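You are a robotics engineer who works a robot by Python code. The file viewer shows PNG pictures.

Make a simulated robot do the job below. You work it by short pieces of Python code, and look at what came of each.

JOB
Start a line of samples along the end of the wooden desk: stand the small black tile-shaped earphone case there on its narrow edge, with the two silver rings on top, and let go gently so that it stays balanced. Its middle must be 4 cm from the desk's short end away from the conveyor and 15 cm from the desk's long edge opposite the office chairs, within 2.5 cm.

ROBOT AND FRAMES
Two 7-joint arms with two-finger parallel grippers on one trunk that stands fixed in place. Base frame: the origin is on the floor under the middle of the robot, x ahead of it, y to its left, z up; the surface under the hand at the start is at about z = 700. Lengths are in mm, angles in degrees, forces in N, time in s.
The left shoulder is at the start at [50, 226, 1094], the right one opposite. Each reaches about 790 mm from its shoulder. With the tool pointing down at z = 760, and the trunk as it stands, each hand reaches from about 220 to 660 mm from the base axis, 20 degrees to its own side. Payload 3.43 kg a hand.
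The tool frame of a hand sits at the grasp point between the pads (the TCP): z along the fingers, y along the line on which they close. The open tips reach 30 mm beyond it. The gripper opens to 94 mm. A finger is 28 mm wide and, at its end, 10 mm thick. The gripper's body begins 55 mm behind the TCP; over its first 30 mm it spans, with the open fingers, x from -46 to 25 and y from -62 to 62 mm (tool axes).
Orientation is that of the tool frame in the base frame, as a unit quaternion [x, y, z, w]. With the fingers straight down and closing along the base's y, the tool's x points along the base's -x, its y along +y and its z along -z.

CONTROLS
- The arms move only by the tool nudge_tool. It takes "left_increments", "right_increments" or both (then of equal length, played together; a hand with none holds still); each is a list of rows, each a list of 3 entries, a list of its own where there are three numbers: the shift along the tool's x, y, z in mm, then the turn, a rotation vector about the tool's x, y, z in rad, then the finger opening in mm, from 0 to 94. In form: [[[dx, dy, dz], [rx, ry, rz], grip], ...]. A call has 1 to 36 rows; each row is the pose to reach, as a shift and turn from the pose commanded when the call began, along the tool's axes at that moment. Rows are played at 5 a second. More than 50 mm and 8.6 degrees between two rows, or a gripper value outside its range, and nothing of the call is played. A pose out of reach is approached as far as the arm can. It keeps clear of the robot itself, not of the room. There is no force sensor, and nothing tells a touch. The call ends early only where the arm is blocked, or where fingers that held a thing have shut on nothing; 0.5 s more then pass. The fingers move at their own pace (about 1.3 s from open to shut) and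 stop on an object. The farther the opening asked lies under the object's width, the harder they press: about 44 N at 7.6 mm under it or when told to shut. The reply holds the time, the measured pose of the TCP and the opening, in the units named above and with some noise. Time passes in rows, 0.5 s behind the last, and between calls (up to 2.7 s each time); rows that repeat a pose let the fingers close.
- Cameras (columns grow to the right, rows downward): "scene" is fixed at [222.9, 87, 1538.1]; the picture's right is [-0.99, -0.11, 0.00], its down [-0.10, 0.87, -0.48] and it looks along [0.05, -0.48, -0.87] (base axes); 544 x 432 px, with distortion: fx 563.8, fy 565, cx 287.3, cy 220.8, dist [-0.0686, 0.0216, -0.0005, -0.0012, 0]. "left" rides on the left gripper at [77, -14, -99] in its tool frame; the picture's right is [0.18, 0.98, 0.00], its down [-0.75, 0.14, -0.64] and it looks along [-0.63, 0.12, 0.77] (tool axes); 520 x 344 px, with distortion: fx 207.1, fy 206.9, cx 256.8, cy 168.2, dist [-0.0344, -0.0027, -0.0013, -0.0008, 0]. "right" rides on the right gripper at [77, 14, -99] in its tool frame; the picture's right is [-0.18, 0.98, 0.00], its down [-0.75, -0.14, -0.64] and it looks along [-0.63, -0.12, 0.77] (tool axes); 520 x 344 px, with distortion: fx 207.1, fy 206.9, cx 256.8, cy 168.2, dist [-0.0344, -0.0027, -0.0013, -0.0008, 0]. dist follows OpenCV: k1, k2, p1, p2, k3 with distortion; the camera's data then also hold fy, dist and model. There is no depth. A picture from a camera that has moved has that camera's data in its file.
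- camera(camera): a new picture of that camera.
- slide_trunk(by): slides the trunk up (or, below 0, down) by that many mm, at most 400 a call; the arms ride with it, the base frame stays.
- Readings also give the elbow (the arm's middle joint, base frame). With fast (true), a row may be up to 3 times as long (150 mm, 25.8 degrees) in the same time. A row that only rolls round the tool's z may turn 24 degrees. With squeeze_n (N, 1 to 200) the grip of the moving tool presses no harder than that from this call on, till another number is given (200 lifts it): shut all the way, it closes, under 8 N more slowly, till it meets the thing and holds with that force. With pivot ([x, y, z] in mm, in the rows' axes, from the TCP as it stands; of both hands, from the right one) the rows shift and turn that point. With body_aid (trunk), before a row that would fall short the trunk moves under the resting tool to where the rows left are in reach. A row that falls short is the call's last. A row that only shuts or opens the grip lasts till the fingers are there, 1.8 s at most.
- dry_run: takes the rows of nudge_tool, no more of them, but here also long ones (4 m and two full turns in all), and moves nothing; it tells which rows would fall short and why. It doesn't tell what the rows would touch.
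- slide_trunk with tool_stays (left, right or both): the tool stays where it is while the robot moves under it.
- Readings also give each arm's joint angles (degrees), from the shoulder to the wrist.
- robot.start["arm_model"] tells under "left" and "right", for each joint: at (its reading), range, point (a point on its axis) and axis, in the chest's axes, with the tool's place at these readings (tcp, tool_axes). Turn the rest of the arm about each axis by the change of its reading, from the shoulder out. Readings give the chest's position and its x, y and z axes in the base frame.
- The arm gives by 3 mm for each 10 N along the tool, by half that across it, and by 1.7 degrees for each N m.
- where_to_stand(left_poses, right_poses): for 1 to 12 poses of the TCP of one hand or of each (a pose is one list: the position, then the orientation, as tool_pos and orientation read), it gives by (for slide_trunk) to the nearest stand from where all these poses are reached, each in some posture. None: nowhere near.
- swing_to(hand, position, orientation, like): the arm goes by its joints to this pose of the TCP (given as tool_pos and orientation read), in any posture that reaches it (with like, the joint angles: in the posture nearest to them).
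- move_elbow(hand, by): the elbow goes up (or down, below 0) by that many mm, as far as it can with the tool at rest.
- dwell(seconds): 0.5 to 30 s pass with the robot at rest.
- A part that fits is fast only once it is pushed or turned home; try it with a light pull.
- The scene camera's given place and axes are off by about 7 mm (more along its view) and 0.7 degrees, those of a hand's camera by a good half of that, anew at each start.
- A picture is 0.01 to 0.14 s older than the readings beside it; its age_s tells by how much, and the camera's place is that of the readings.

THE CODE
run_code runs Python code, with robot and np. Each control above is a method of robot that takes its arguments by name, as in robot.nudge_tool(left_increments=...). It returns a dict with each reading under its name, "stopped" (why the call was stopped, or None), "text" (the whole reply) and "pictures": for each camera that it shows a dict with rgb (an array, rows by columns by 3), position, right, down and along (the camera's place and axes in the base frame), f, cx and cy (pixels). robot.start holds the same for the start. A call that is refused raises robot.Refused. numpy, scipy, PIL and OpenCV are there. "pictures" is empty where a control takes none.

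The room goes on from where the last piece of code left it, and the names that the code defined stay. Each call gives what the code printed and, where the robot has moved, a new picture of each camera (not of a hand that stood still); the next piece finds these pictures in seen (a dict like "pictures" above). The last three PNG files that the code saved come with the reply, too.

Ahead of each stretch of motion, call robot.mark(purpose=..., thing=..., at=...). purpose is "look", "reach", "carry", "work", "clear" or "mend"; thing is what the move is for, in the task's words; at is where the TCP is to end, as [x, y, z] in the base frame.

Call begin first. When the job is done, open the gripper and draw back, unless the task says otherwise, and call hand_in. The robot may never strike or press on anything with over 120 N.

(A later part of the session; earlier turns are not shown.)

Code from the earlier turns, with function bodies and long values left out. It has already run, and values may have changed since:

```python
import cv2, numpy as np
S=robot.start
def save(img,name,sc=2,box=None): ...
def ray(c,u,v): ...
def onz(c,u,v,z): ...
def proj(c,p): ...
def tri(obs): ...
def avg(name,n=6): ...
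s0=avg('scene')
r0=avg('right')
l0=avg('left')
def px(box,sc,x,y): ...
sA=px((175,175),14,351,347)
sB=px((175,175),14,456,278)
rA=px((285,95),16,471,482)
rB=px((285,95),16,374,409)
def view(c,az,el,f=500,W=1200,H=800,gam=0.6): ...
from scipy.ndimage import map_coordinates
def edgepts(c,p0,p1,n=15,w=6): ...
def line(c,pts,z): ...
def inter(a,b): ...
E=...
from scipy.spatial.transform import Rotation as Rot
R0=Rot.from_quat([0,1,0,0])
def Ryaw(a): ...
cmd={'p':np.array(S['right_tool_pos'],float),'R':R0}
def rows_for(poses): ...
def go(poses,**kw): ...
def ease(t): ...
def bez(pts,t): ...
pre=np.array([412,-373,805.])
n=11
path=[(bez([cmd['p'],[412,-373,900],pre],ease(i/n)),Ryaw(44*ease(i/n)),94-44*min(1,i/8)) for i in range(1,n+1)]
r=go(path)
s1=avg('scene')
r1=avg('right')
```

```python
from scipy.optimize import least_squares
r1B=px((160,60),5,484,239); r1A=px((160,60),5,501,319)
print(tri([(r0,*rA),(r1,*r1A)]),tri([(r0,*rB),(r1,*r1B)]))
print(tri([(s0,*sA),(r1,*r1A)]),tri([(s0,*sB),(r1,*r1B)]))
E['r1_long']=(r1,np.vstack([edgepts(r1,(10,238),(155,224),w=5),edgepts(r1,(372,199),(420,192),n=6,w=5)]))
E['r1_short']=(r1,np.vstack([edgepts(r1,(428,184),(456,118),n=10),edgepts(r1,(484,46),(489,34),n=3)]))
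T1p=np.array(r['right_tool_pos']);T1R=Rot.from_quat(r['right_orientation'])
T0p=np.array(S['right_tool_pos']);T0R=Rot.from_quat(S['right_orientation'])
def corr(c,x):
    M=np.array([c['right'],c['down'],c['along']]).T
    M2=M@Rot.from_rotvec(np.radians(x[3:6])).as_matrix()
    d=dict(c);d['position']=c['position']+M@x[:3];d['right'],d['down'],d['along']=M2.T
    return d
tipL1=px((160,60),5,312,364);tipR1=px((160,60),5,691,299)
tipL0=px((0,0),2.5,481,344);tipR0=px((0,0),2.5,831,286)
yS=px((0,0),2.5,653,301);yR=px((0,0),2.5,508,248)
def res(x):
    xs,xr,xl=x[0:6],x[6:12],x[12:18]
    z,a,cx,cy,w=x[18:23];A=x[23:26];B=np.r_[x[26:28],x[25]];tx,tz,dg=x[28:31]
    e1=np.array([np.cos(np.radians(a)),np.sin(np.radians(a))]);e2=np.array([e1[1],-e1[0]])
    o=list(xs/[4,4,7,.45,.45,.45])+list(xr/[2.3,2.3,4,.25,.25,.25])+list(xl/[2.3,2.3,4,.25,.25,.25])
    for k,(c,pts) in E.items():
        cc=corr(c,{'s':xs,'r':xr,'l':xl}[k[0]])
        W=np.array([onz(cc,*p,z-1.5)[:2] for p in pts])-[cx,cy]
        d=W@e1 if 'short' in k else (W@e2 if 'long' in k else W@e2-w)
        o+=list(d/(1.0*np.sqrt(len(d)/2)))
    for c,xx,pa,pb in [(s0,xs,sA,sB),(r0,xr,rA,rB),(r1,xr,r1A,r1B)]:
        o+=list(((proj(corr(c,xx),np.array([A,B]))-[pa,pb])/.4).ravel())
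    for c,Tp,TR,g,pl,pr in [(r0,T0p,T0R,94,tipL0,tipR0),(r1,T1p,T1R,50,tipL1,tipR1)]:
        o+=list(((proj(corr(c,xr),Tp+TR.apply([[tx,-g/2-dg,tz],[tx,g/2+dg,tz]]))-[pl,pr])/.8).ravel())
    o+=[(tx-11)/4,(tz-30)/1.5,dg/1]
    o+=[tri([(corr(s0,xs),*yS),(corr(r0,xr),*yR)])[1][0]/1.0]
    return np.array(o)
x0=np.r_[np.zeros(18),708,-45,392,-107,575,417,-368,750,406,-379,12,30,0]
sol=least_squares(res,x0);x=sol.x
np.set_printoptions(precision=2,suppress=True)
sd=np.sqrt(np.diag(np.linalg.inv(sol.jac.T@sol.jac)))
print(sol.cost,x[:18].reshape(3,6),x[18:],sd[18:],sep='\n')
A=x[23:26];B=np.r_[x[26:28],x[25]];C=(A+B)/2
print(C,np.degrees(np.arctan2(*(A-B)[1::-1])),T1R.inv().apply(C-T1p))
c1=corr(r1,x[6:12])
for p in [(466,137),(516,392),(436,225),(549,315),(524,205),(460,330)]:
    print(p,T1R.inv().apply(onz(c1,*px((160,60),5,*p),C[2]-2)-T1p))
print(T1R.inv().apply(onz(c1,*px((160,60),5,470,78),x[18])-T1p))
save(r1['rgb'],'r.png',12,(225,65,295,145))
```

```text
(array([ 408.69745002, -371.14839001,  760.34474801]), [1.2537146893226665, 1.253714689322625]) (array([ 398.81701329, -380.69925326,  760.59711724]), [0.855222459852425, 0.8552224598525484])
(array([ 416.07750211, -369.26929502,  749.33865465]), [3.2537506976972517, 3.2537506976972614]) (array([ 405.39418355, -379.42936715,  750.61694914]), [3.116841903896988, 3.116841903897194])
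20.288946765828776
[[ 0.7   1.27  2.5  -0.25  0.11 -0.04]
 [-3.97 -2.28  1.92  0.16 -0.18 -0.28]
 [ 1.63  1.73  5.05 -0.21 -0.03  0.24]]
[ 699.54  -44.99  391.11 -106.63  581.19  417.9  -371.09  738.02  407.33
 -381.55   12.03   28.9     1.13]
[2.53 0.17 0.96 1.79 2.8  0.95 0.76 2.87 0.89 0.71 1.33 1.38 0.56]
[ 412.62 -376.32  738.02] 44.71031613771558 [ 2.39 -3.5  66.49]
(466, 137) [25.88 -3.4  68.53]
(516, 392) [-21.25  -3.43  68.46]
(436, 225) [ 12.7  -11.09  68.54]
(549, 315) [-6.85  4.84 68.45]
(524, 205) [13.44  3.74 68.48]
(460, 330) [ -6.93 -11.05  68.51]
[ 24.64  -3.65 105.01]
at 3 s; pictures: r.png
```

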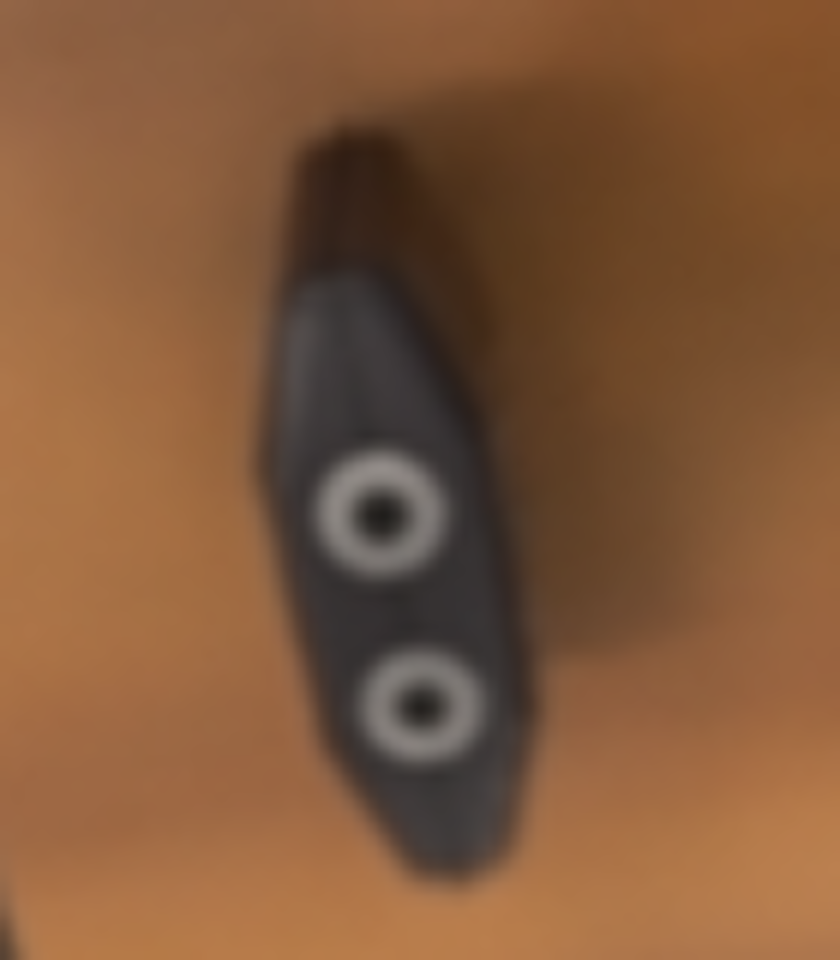

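```python
cmd['p']=np.array([411.8,-372.1,804.7])
g=np.array([412.6,-376.2,741.])
robot.mark(purpose='reach',thing='black earphone case',at=list(g))
n=6
p0=cmd['p'].copy()
r=go([(bez([p0,[g[0],g[1],785],g],ease(i/n)),Ryaw(44+0.7*i/n),50-14*i/n) for i in range(1,n+1)])
T2p=np.array(r['right_tool_pos']);T2R=Rot.from_quat(r['right_orientation'])
s2=avg('scene');r2=avg('right')
save(s2['rgb'],'s.png',8,(160,150,260,240))
save(r2['rgb'],'r.png',6,(180,90,340,230))
print(proj(corr(r2,x[6:12]),np.array([A,B])))
```

```text
clock: 4.5
left_tool_pos: [453.0, -52.7, 1022.3]
left_orientation: [0.0, 1.0, 0.001, 0.0]
left_opening: 93.9
left_joint angles: [102.4, 2.2, -84.3, 73.2, -79.7, 99.3, -107.4]
left_elbow: [345.8, 217.2, 1163.1]
right_tool_pos: [411.8, -376.6, 741.5]
right_orientation: [-0.379, 0.925, -0.002, 0.0]
right_opening: 34.9
right_joint angles: [-66.5, 129.3, 20.9, 97.5, 103.8, -39.5, -13.6]
right_elbow: [236.1, -454.5, 1155.4]
right joints allow a turn about the tool's z of: [200.0, -150.0]
trunk travel left (down, up): [-121.0, 146.0]
chest position: [0.3, 0.2, 1093.7]
chest axes: [[1.0, 0.0, 0.0], [0.0, 1.0, 0.0], [0.0, 0.0, 1.0]]
[[265.3  171.05]
 [261.27 152.26]]
at 5 s; pictures: scene, right, s.png, r.png
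```

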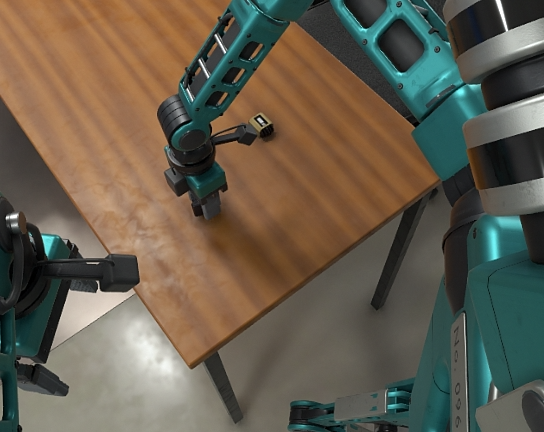

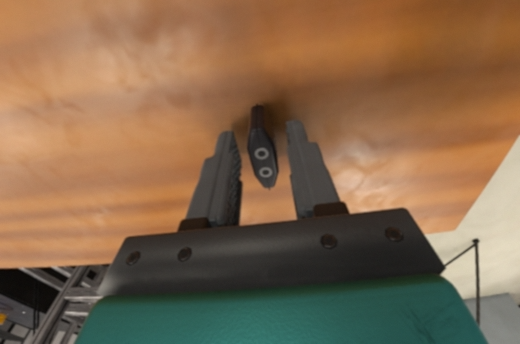

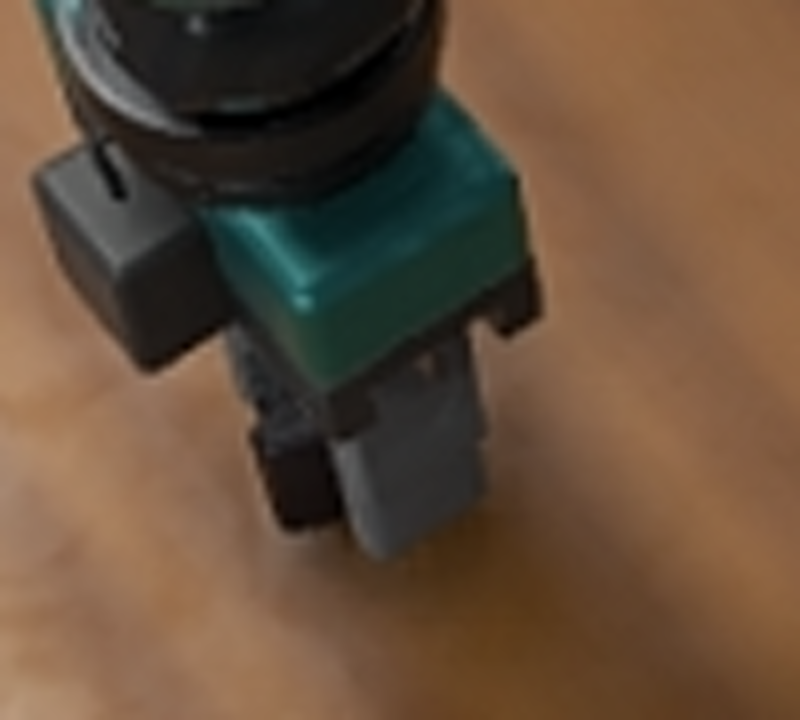

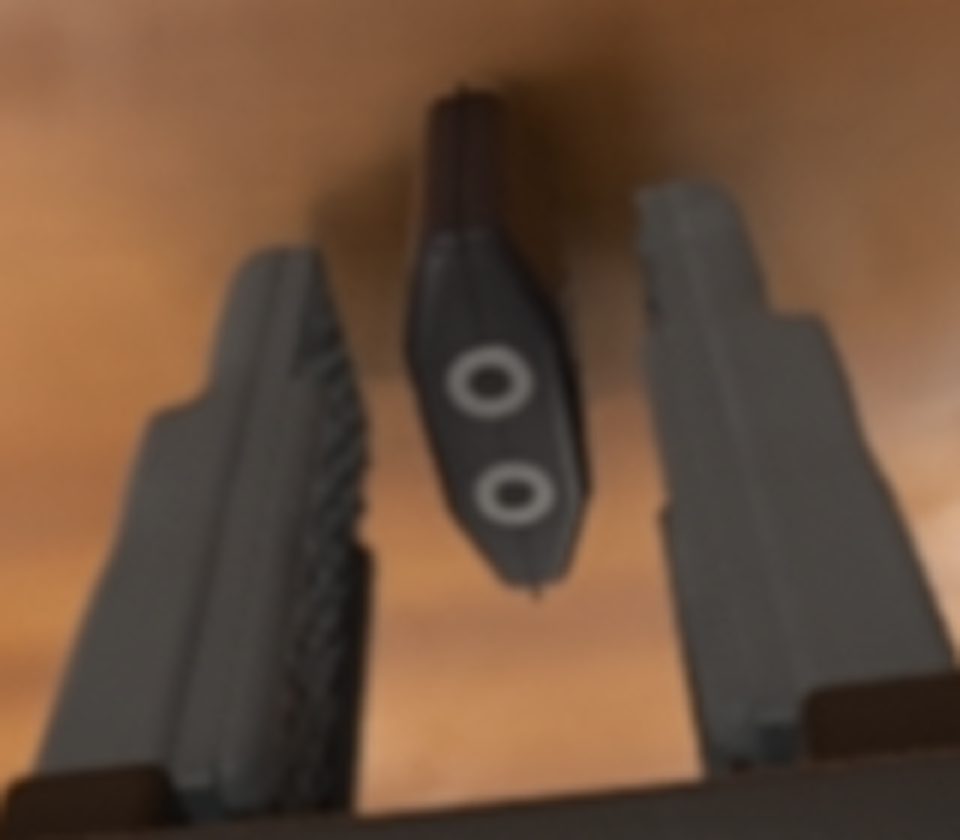

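```python
robot.mark(purpose='reach',thing='black earphone case',at=list(g))
r=go([(cmd['p'],cmd['R'],0)],squeeze_n=15)
T3p=np.array(r['right_tool_pos']);T3R=Rot.from_quat(r['right_orientation'])
r3=avg('right')
save(r3['rgb'],'r.png',6,(180,90,340,230))
```

```text
clock: 6.5
left_tool_pos: [453.0, -52.7, 1022.3]
left_orientation: [0.0, 1.0, 0.001, 0.0]
left_opening: 93.9
left_joint angles: [102.4, 2.2, -84.3, 73.2, -79.7, 99.3, -107.4]
left_elbow: [345.8, 217.2, 1163.1]
right_tool_pos: [411.7, -376.6, 741.5]
right_orientation: [-0.379, 0.925, -0.002, 0.0]
right_opening: 16.5
right_joint angles: [-66.5, 129.3, 21.0, 97.5, 103.8, -39.5, -13.6]
right_elbow: [236.1, -454.5, 1155.4]
right joints allow a turn about the tool's z of: [200.0, -150.0]
trunk travel left (down, up): [-121.0, 146.0]
chest position: [0.3, 0.2, 1093.7]
chest axes: [[1.0, 0.0, 0.0], [0.0, 1.0, 0.0], [0.0, 0.0, 1.0]]
at 7 s; pictures: scene, right, r.png
```

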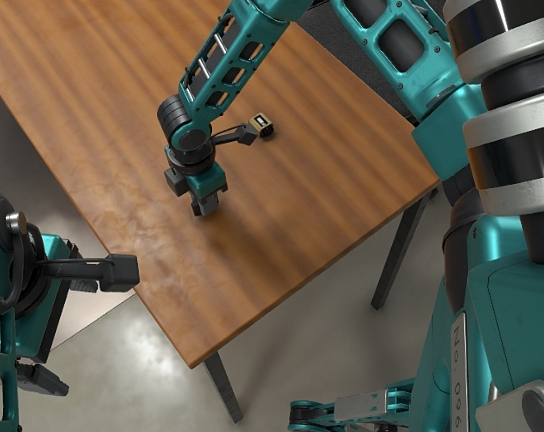

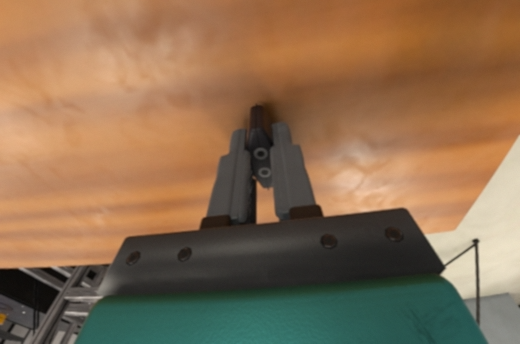

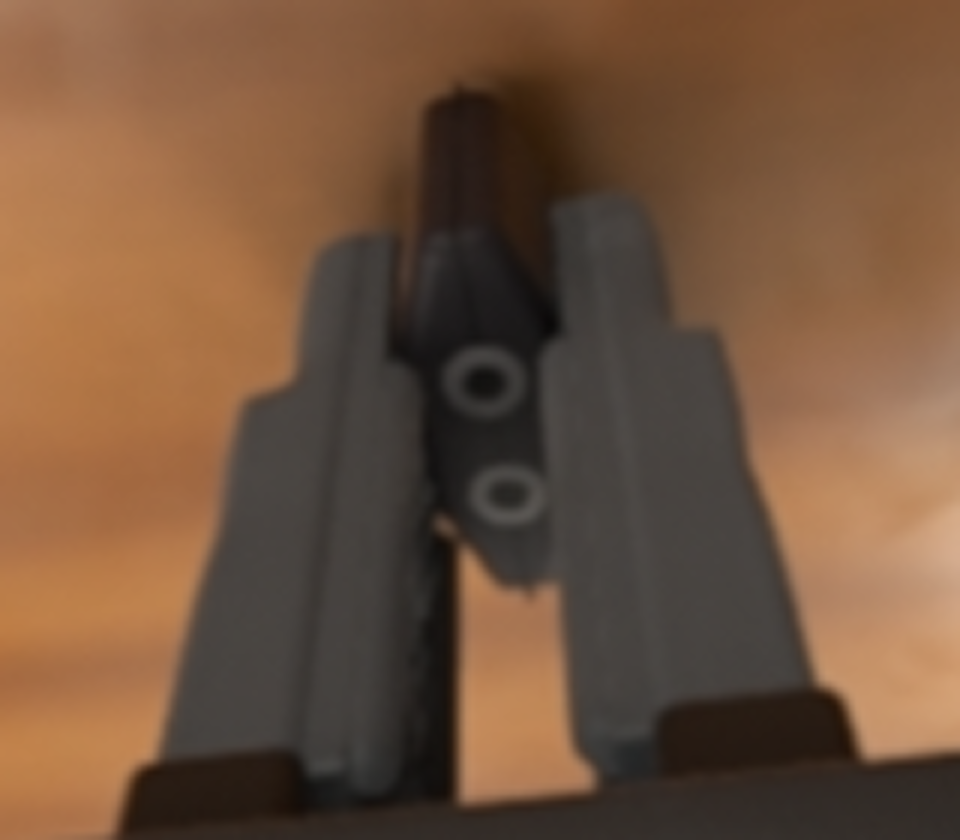

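```python
a=np.radians(x[19]);e1=np.array([np.cos(a),np.sin(a)]);e2=np.array([e1[1],-e1[0]])
tg=np.r_[x[20:22]+40*e1+150*e2,741.0];print(tg)
p0=cmd['p'].copy();up=np.array([0,0,1.])
n=12
path=[(bez([p0,p0+30*up,p0+55*up,tg+55*up,tg+30*up,tg+6*up],0.25*i/n+0.75*ease(i/n)),cmd['R'],0) for i in range(1,n+1)]
path+=[(tg+h*up,cmd['R'],0) for h in [3.2,1.6,0.6,0]]
d=robot.dry_run(right_increments=rows_for(path));print(d['text'])
if 'every row is in reach' in d['text']:
    robot.mark(purpose='carry',thing='black earphone case',at=list(map(float,tg)))
    r=go(path)
    T4p=np.array(r['right_tool_pos']);T4R=Rot.from_quat(r['right_orientation'])
    s4=avg('scene');r4=avg('right')
    save(s4['rgb'],'s.png',6,(200,200,340,330))
    save(r4['rgb'],'r.png',6,(180,90,340,230))
```

```text
[ 313.35 -240.99  741.  ]
every row is in reach
clock: 9.9
left_tool_pos: [453.0, -52.7, 1022.4]
left_orientation: [0.0, 1.0, 0.001, 0.0]
left_opening: 93.9
left_joint angles: [102.4, 2.2, -84.3, 73.2, -79.7, 99.3, -107.4]
left_elbow: [345.8, 217.2, 1163.1]
right_tool_pos: [312.9, -240.9, 740.8]
right_orientation: [-0.38, 0.925, 0.001, 0.001]
right_opening: 16.2
right_joint angles: [-66.7, 141.9, 21.0, 125.5, 70.9, -36.0, 40.8]
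right_elbow: [280.4, -406.8, 1175.3]
right joints allow a turn about the tool's z of: [130.0, -210.0]
trunk travel left (down, up): [-121.0, 146.0]
chest position: [0.3, 0.2, 1093.7]
chest axes: [[1.0, 0.0, 0.0], [0.0, 1.0, 0.0], [0.0, 0.0, 1.0]]
at 10 s; pictures: scene, right, s.png, r.png
```

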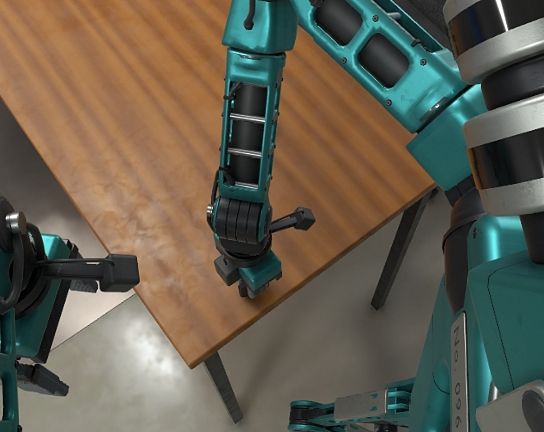

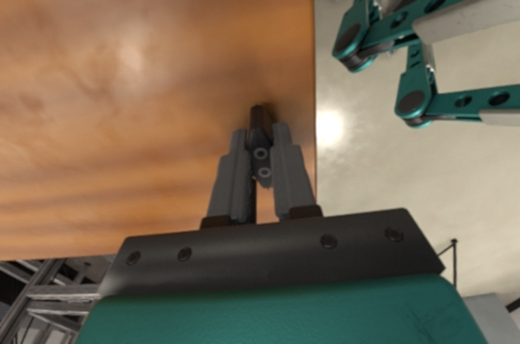

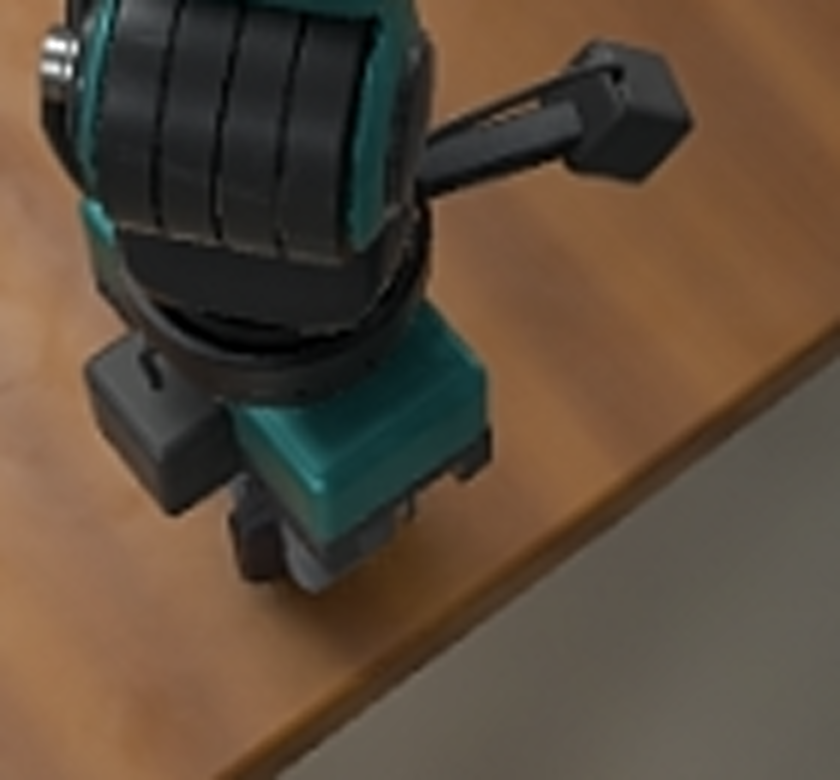

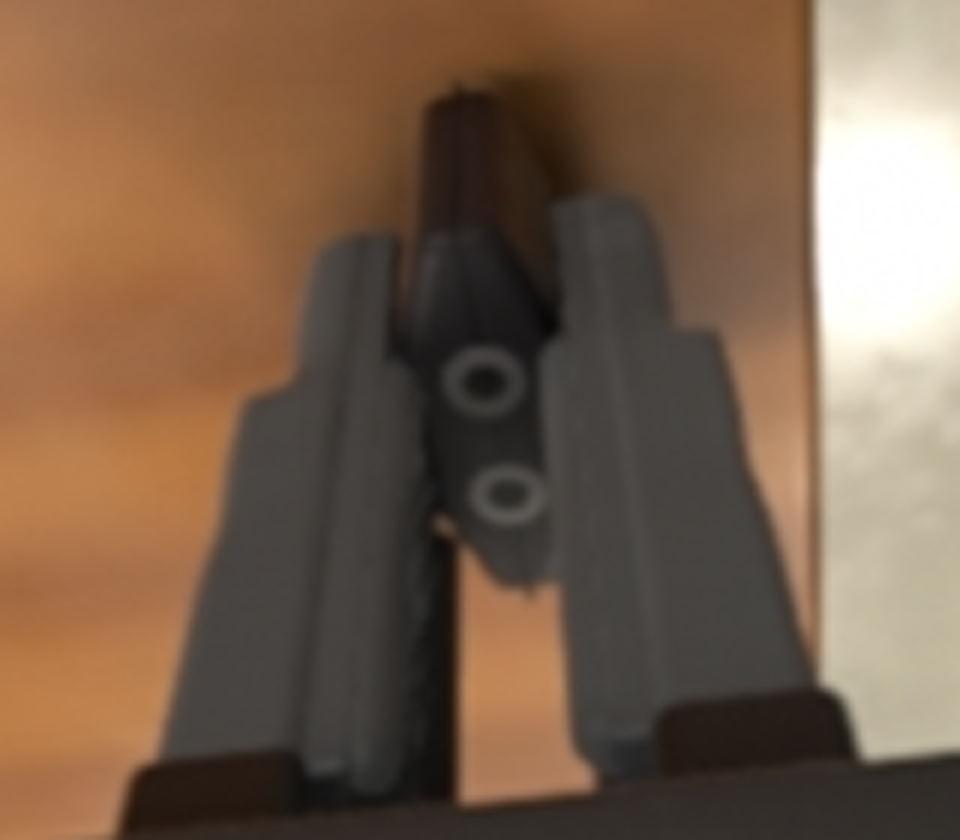

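```python
c4=corr(r4,x[6:12])
C4=(onz(c4,*px((180,90),6,485,381),738)+onz(c4,*px((180,90),6,509,495),738))/2
Ws=np.array([onz(c4,*p,698.5) for p in edgepts(r4,(314,5),(316,190),w=4)])
Wl=np.array([onz(c4,*p,698.5) for p in edgepts(r4,(5,260),(105,255),w=4)])
print(C4,(C4-Ws)[:,:2]@e1,(C4-Wl)[:,:2]@e2,sep='\n')
```

```text
[ 313.25 -241.56  738.  ]
[40.76 40.9  40.73 40.56 40.33 40.66 40.58 40.37 40.22 41.41 41.33 40.44
 40.42 40.23 37.17]
[152.91 153.63 151.77 152.64 151.56 152.54 152.99 152.09 153.19 154.04
 152.75 151.78 152.73 151.85 152.85]
at 10 s; pictures: none, as the robot has not moved
```

```python
robot.mark(purpose='clear',thing='black earphone case',at=list(map(float,tg)))
r=go([(tg,cmd['R'],o) for o in [17,21,26,33,40]])
r5=avg('right',3)
save(r5['rgb'],'r.png',6,(180,90,340,230))
```

```text
clock: 11.9
left_tool_pos: [453.0, -52.7, 1022.3]
left_orientation: [0.0, 1.0, 0.001, 0.0]
left_opening: 93.9
left_joint angles: [102.4, 2.2, -84.3, 73.2, -79.7, 99.3, -107.4]
left_elbow: [345.8, 217.2, 1163.1]
right_tool_pos: [313.1, -240.9, 740.8]
right_orientation: [-0.38, 0.925, 0.001, 0.001]
right_opening: 40.1
right_joint angles: [-66.7, 141.9, 21.0, 125.5, 70.9, -36.0, 40.8]
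right_elbow: [280.4, -406.8, 1175.3]
right joints allow a turn about the tool's z of: [130.0, -210.0]
trunk travel left (down, up): [-121.0, 146.0]
chest position: [0.3, 0.2, 1093.7]
chest axes: [[1.0, 0.0, 0.0], [0.0, 1.0, 0.0], [0.0, 0.0, 1.0]]
at 12 s; pictures: scene, right, r.png
```

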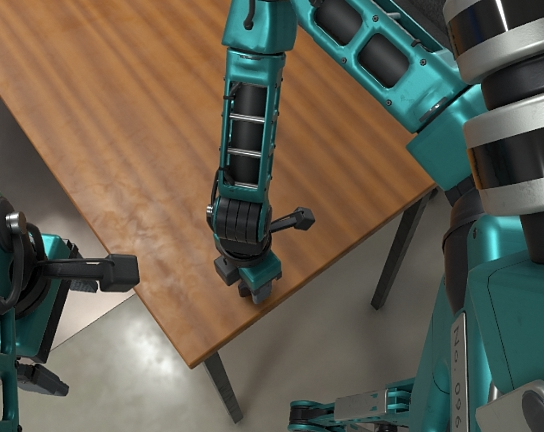

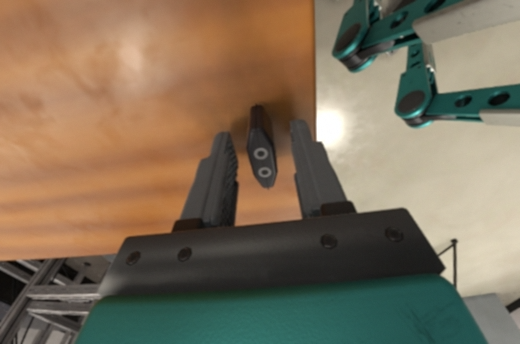

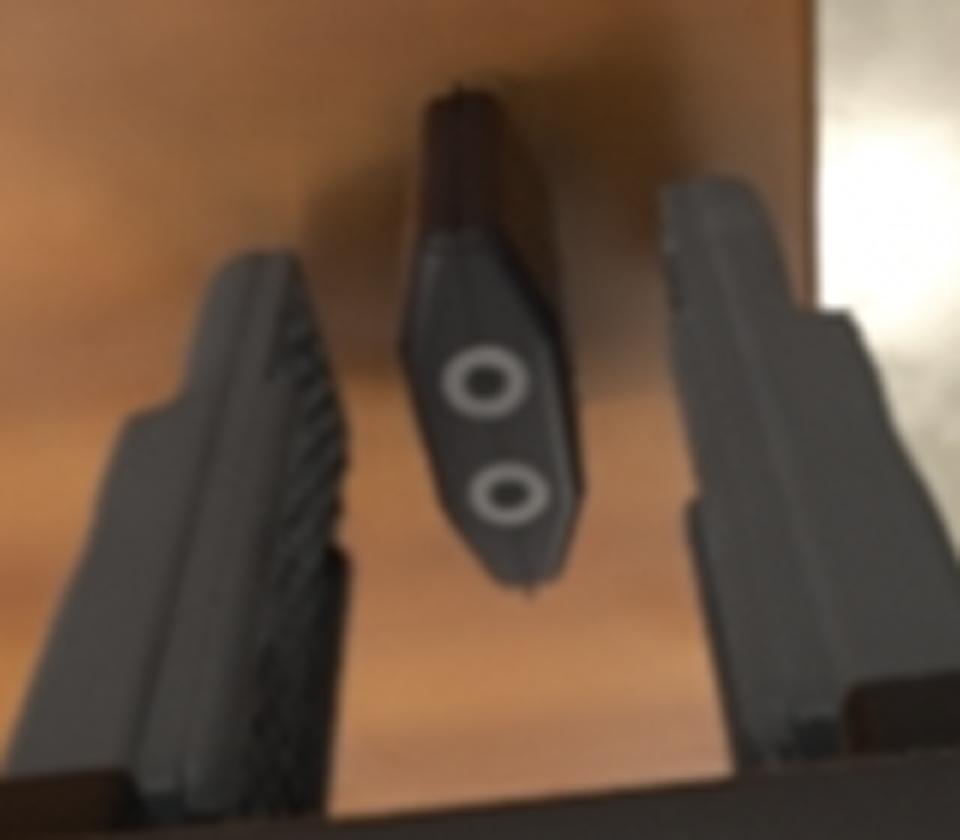

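```python
end=np.array([335,-290,890.])
n=8
path=[(bez([tg,tg+60*up,tg+120*up,end],ease(i/n)),cmd['R'],min(94,40+54*i/7)) for i in range(1,n+1)]
d=robot.dry_run(right_increments=rows_for(path));print(d['text'])
if 'every row is in reach' in d['text']:
    robot.mark(purpose='clear',thing='black earphone case',at=list(map(float,end)))
    r=go(path)
    s6=avg('scene');r6=avg('right')
    save(s6['rgb'],'s.png',8,(200,240,310,330))
    save(r6['rgb'],'r.png',2.5)
```

```text
every row is in reach
clock: 14.0
left_tool_pos: [452.9, -52.7, 1022.3]
left_orientation: [0.0, 1.0, 0.001, 0.0]
left_opening: 93.9
left_joint angles: [102.4, 2.2, -84.4, 73.3, -79.8, 99.3, -107.4]
left_elbow: [345.8, 217.2, 1163.1]
right_tool_pos: [334.8, -288.8, 892.0]
right_orientation: [-0.382, 0.924, -0.001, 0.001]
right_opening: 94.0
right_joint angles: [-33.0, 123.6, 19.1, 129.4, 101.8, -59.0, 6.4]
right_elbow: [160.7, -475.4, 1229.4]
right joints allow a turn about the tool's z of: [170.0, -180.0]
trunk travel left (down, up): [-121.0, 146.0]
chest position: [0.3, 0.2, 1094.2]
chest axes: [[1.0, 0.0, 0.0], [0.0, 1.0, -0.0001], [0.0, 0.0001, 1.0]]
at 14 s; pictures: scene, right, s.png, r.png
```

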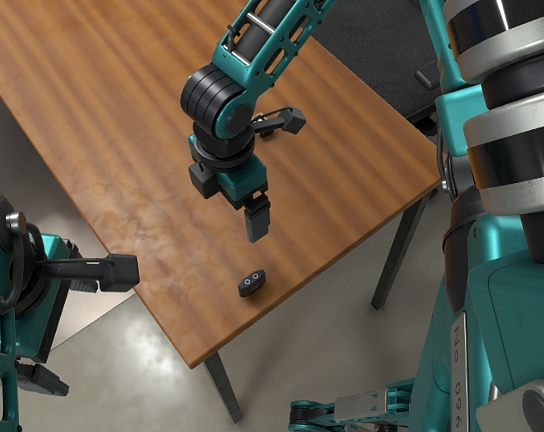

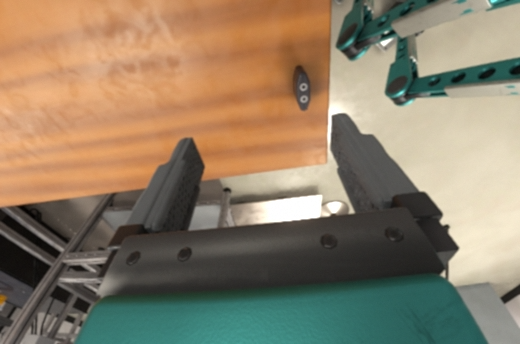

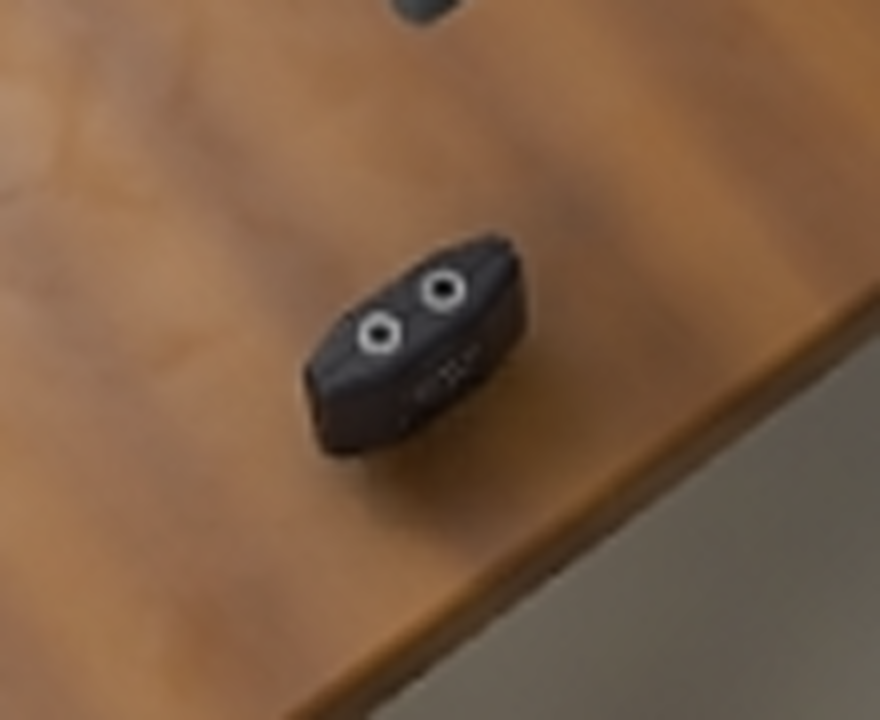

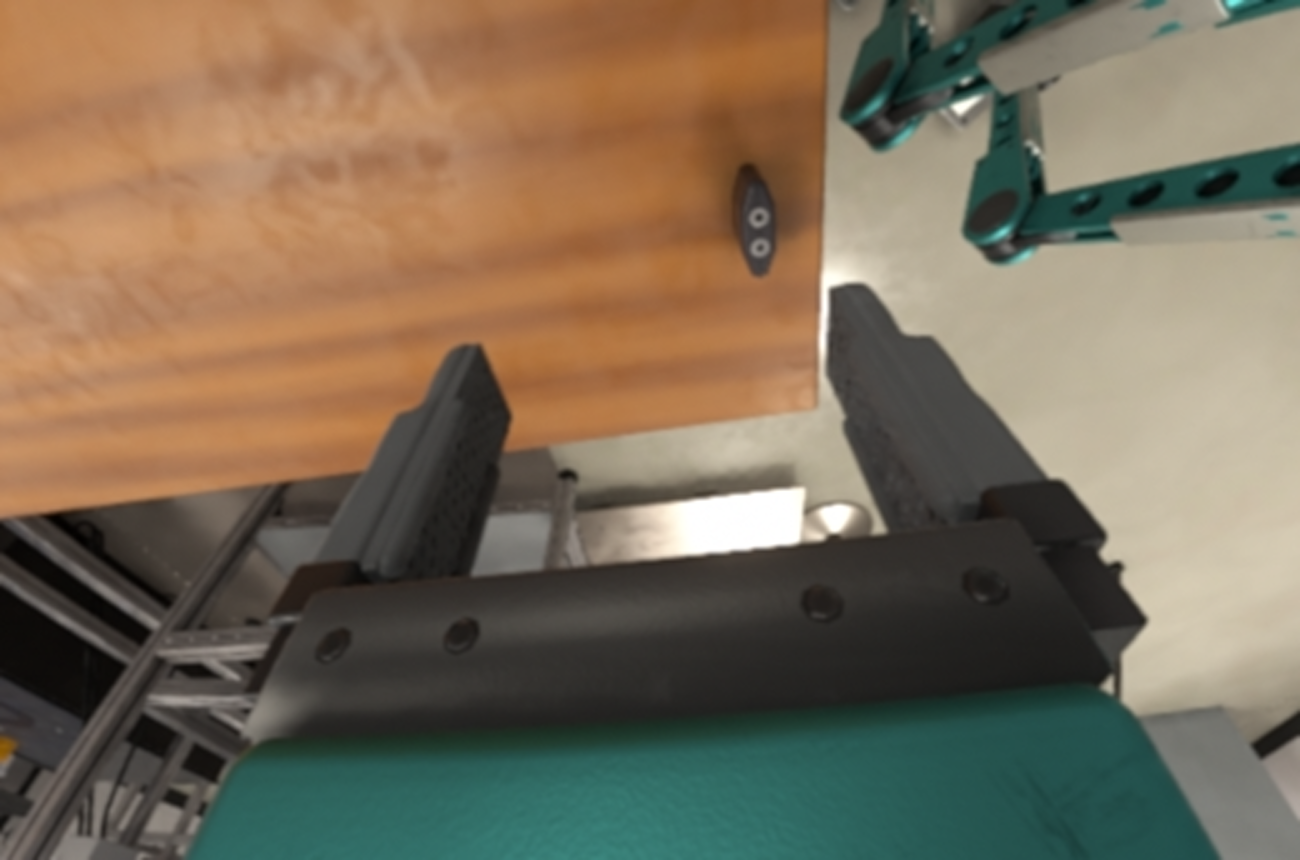

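```python
cs=corr(s6,x[:6]);c6=corr(r6,x[6:12])
Cs=(onz(cs,*px((200,240),8,380,333),738)+onz(cs,*px((200,240),8,443,289),738))/2
Cr=(onz(c6,*px((0,0),2.5,758,217),738)+onz(c6,*px((0,0),2.5,760,247),738))/2
K6=onz(c6,*px((0,0),2.5,818,407),698.5)
print(Cs,(Cs[:2]-x[20:22])@e1,(Cs[:2]-x[20:22])@e2)
print(Cr,(Cr-K6)[:2]@e1,(Cr-K6)[:2]@e2)
```

```text
[ 313.63 -241.57  738.  ] 40.6140184113452 150.21628398640203
[ 313.98 -241.28  738.  ] 41.7470759833876 148.98686127537445
at 14 s; pictures: none, as the robot has not moved
```

Request:
hand_in()

```text
Handed in.
```

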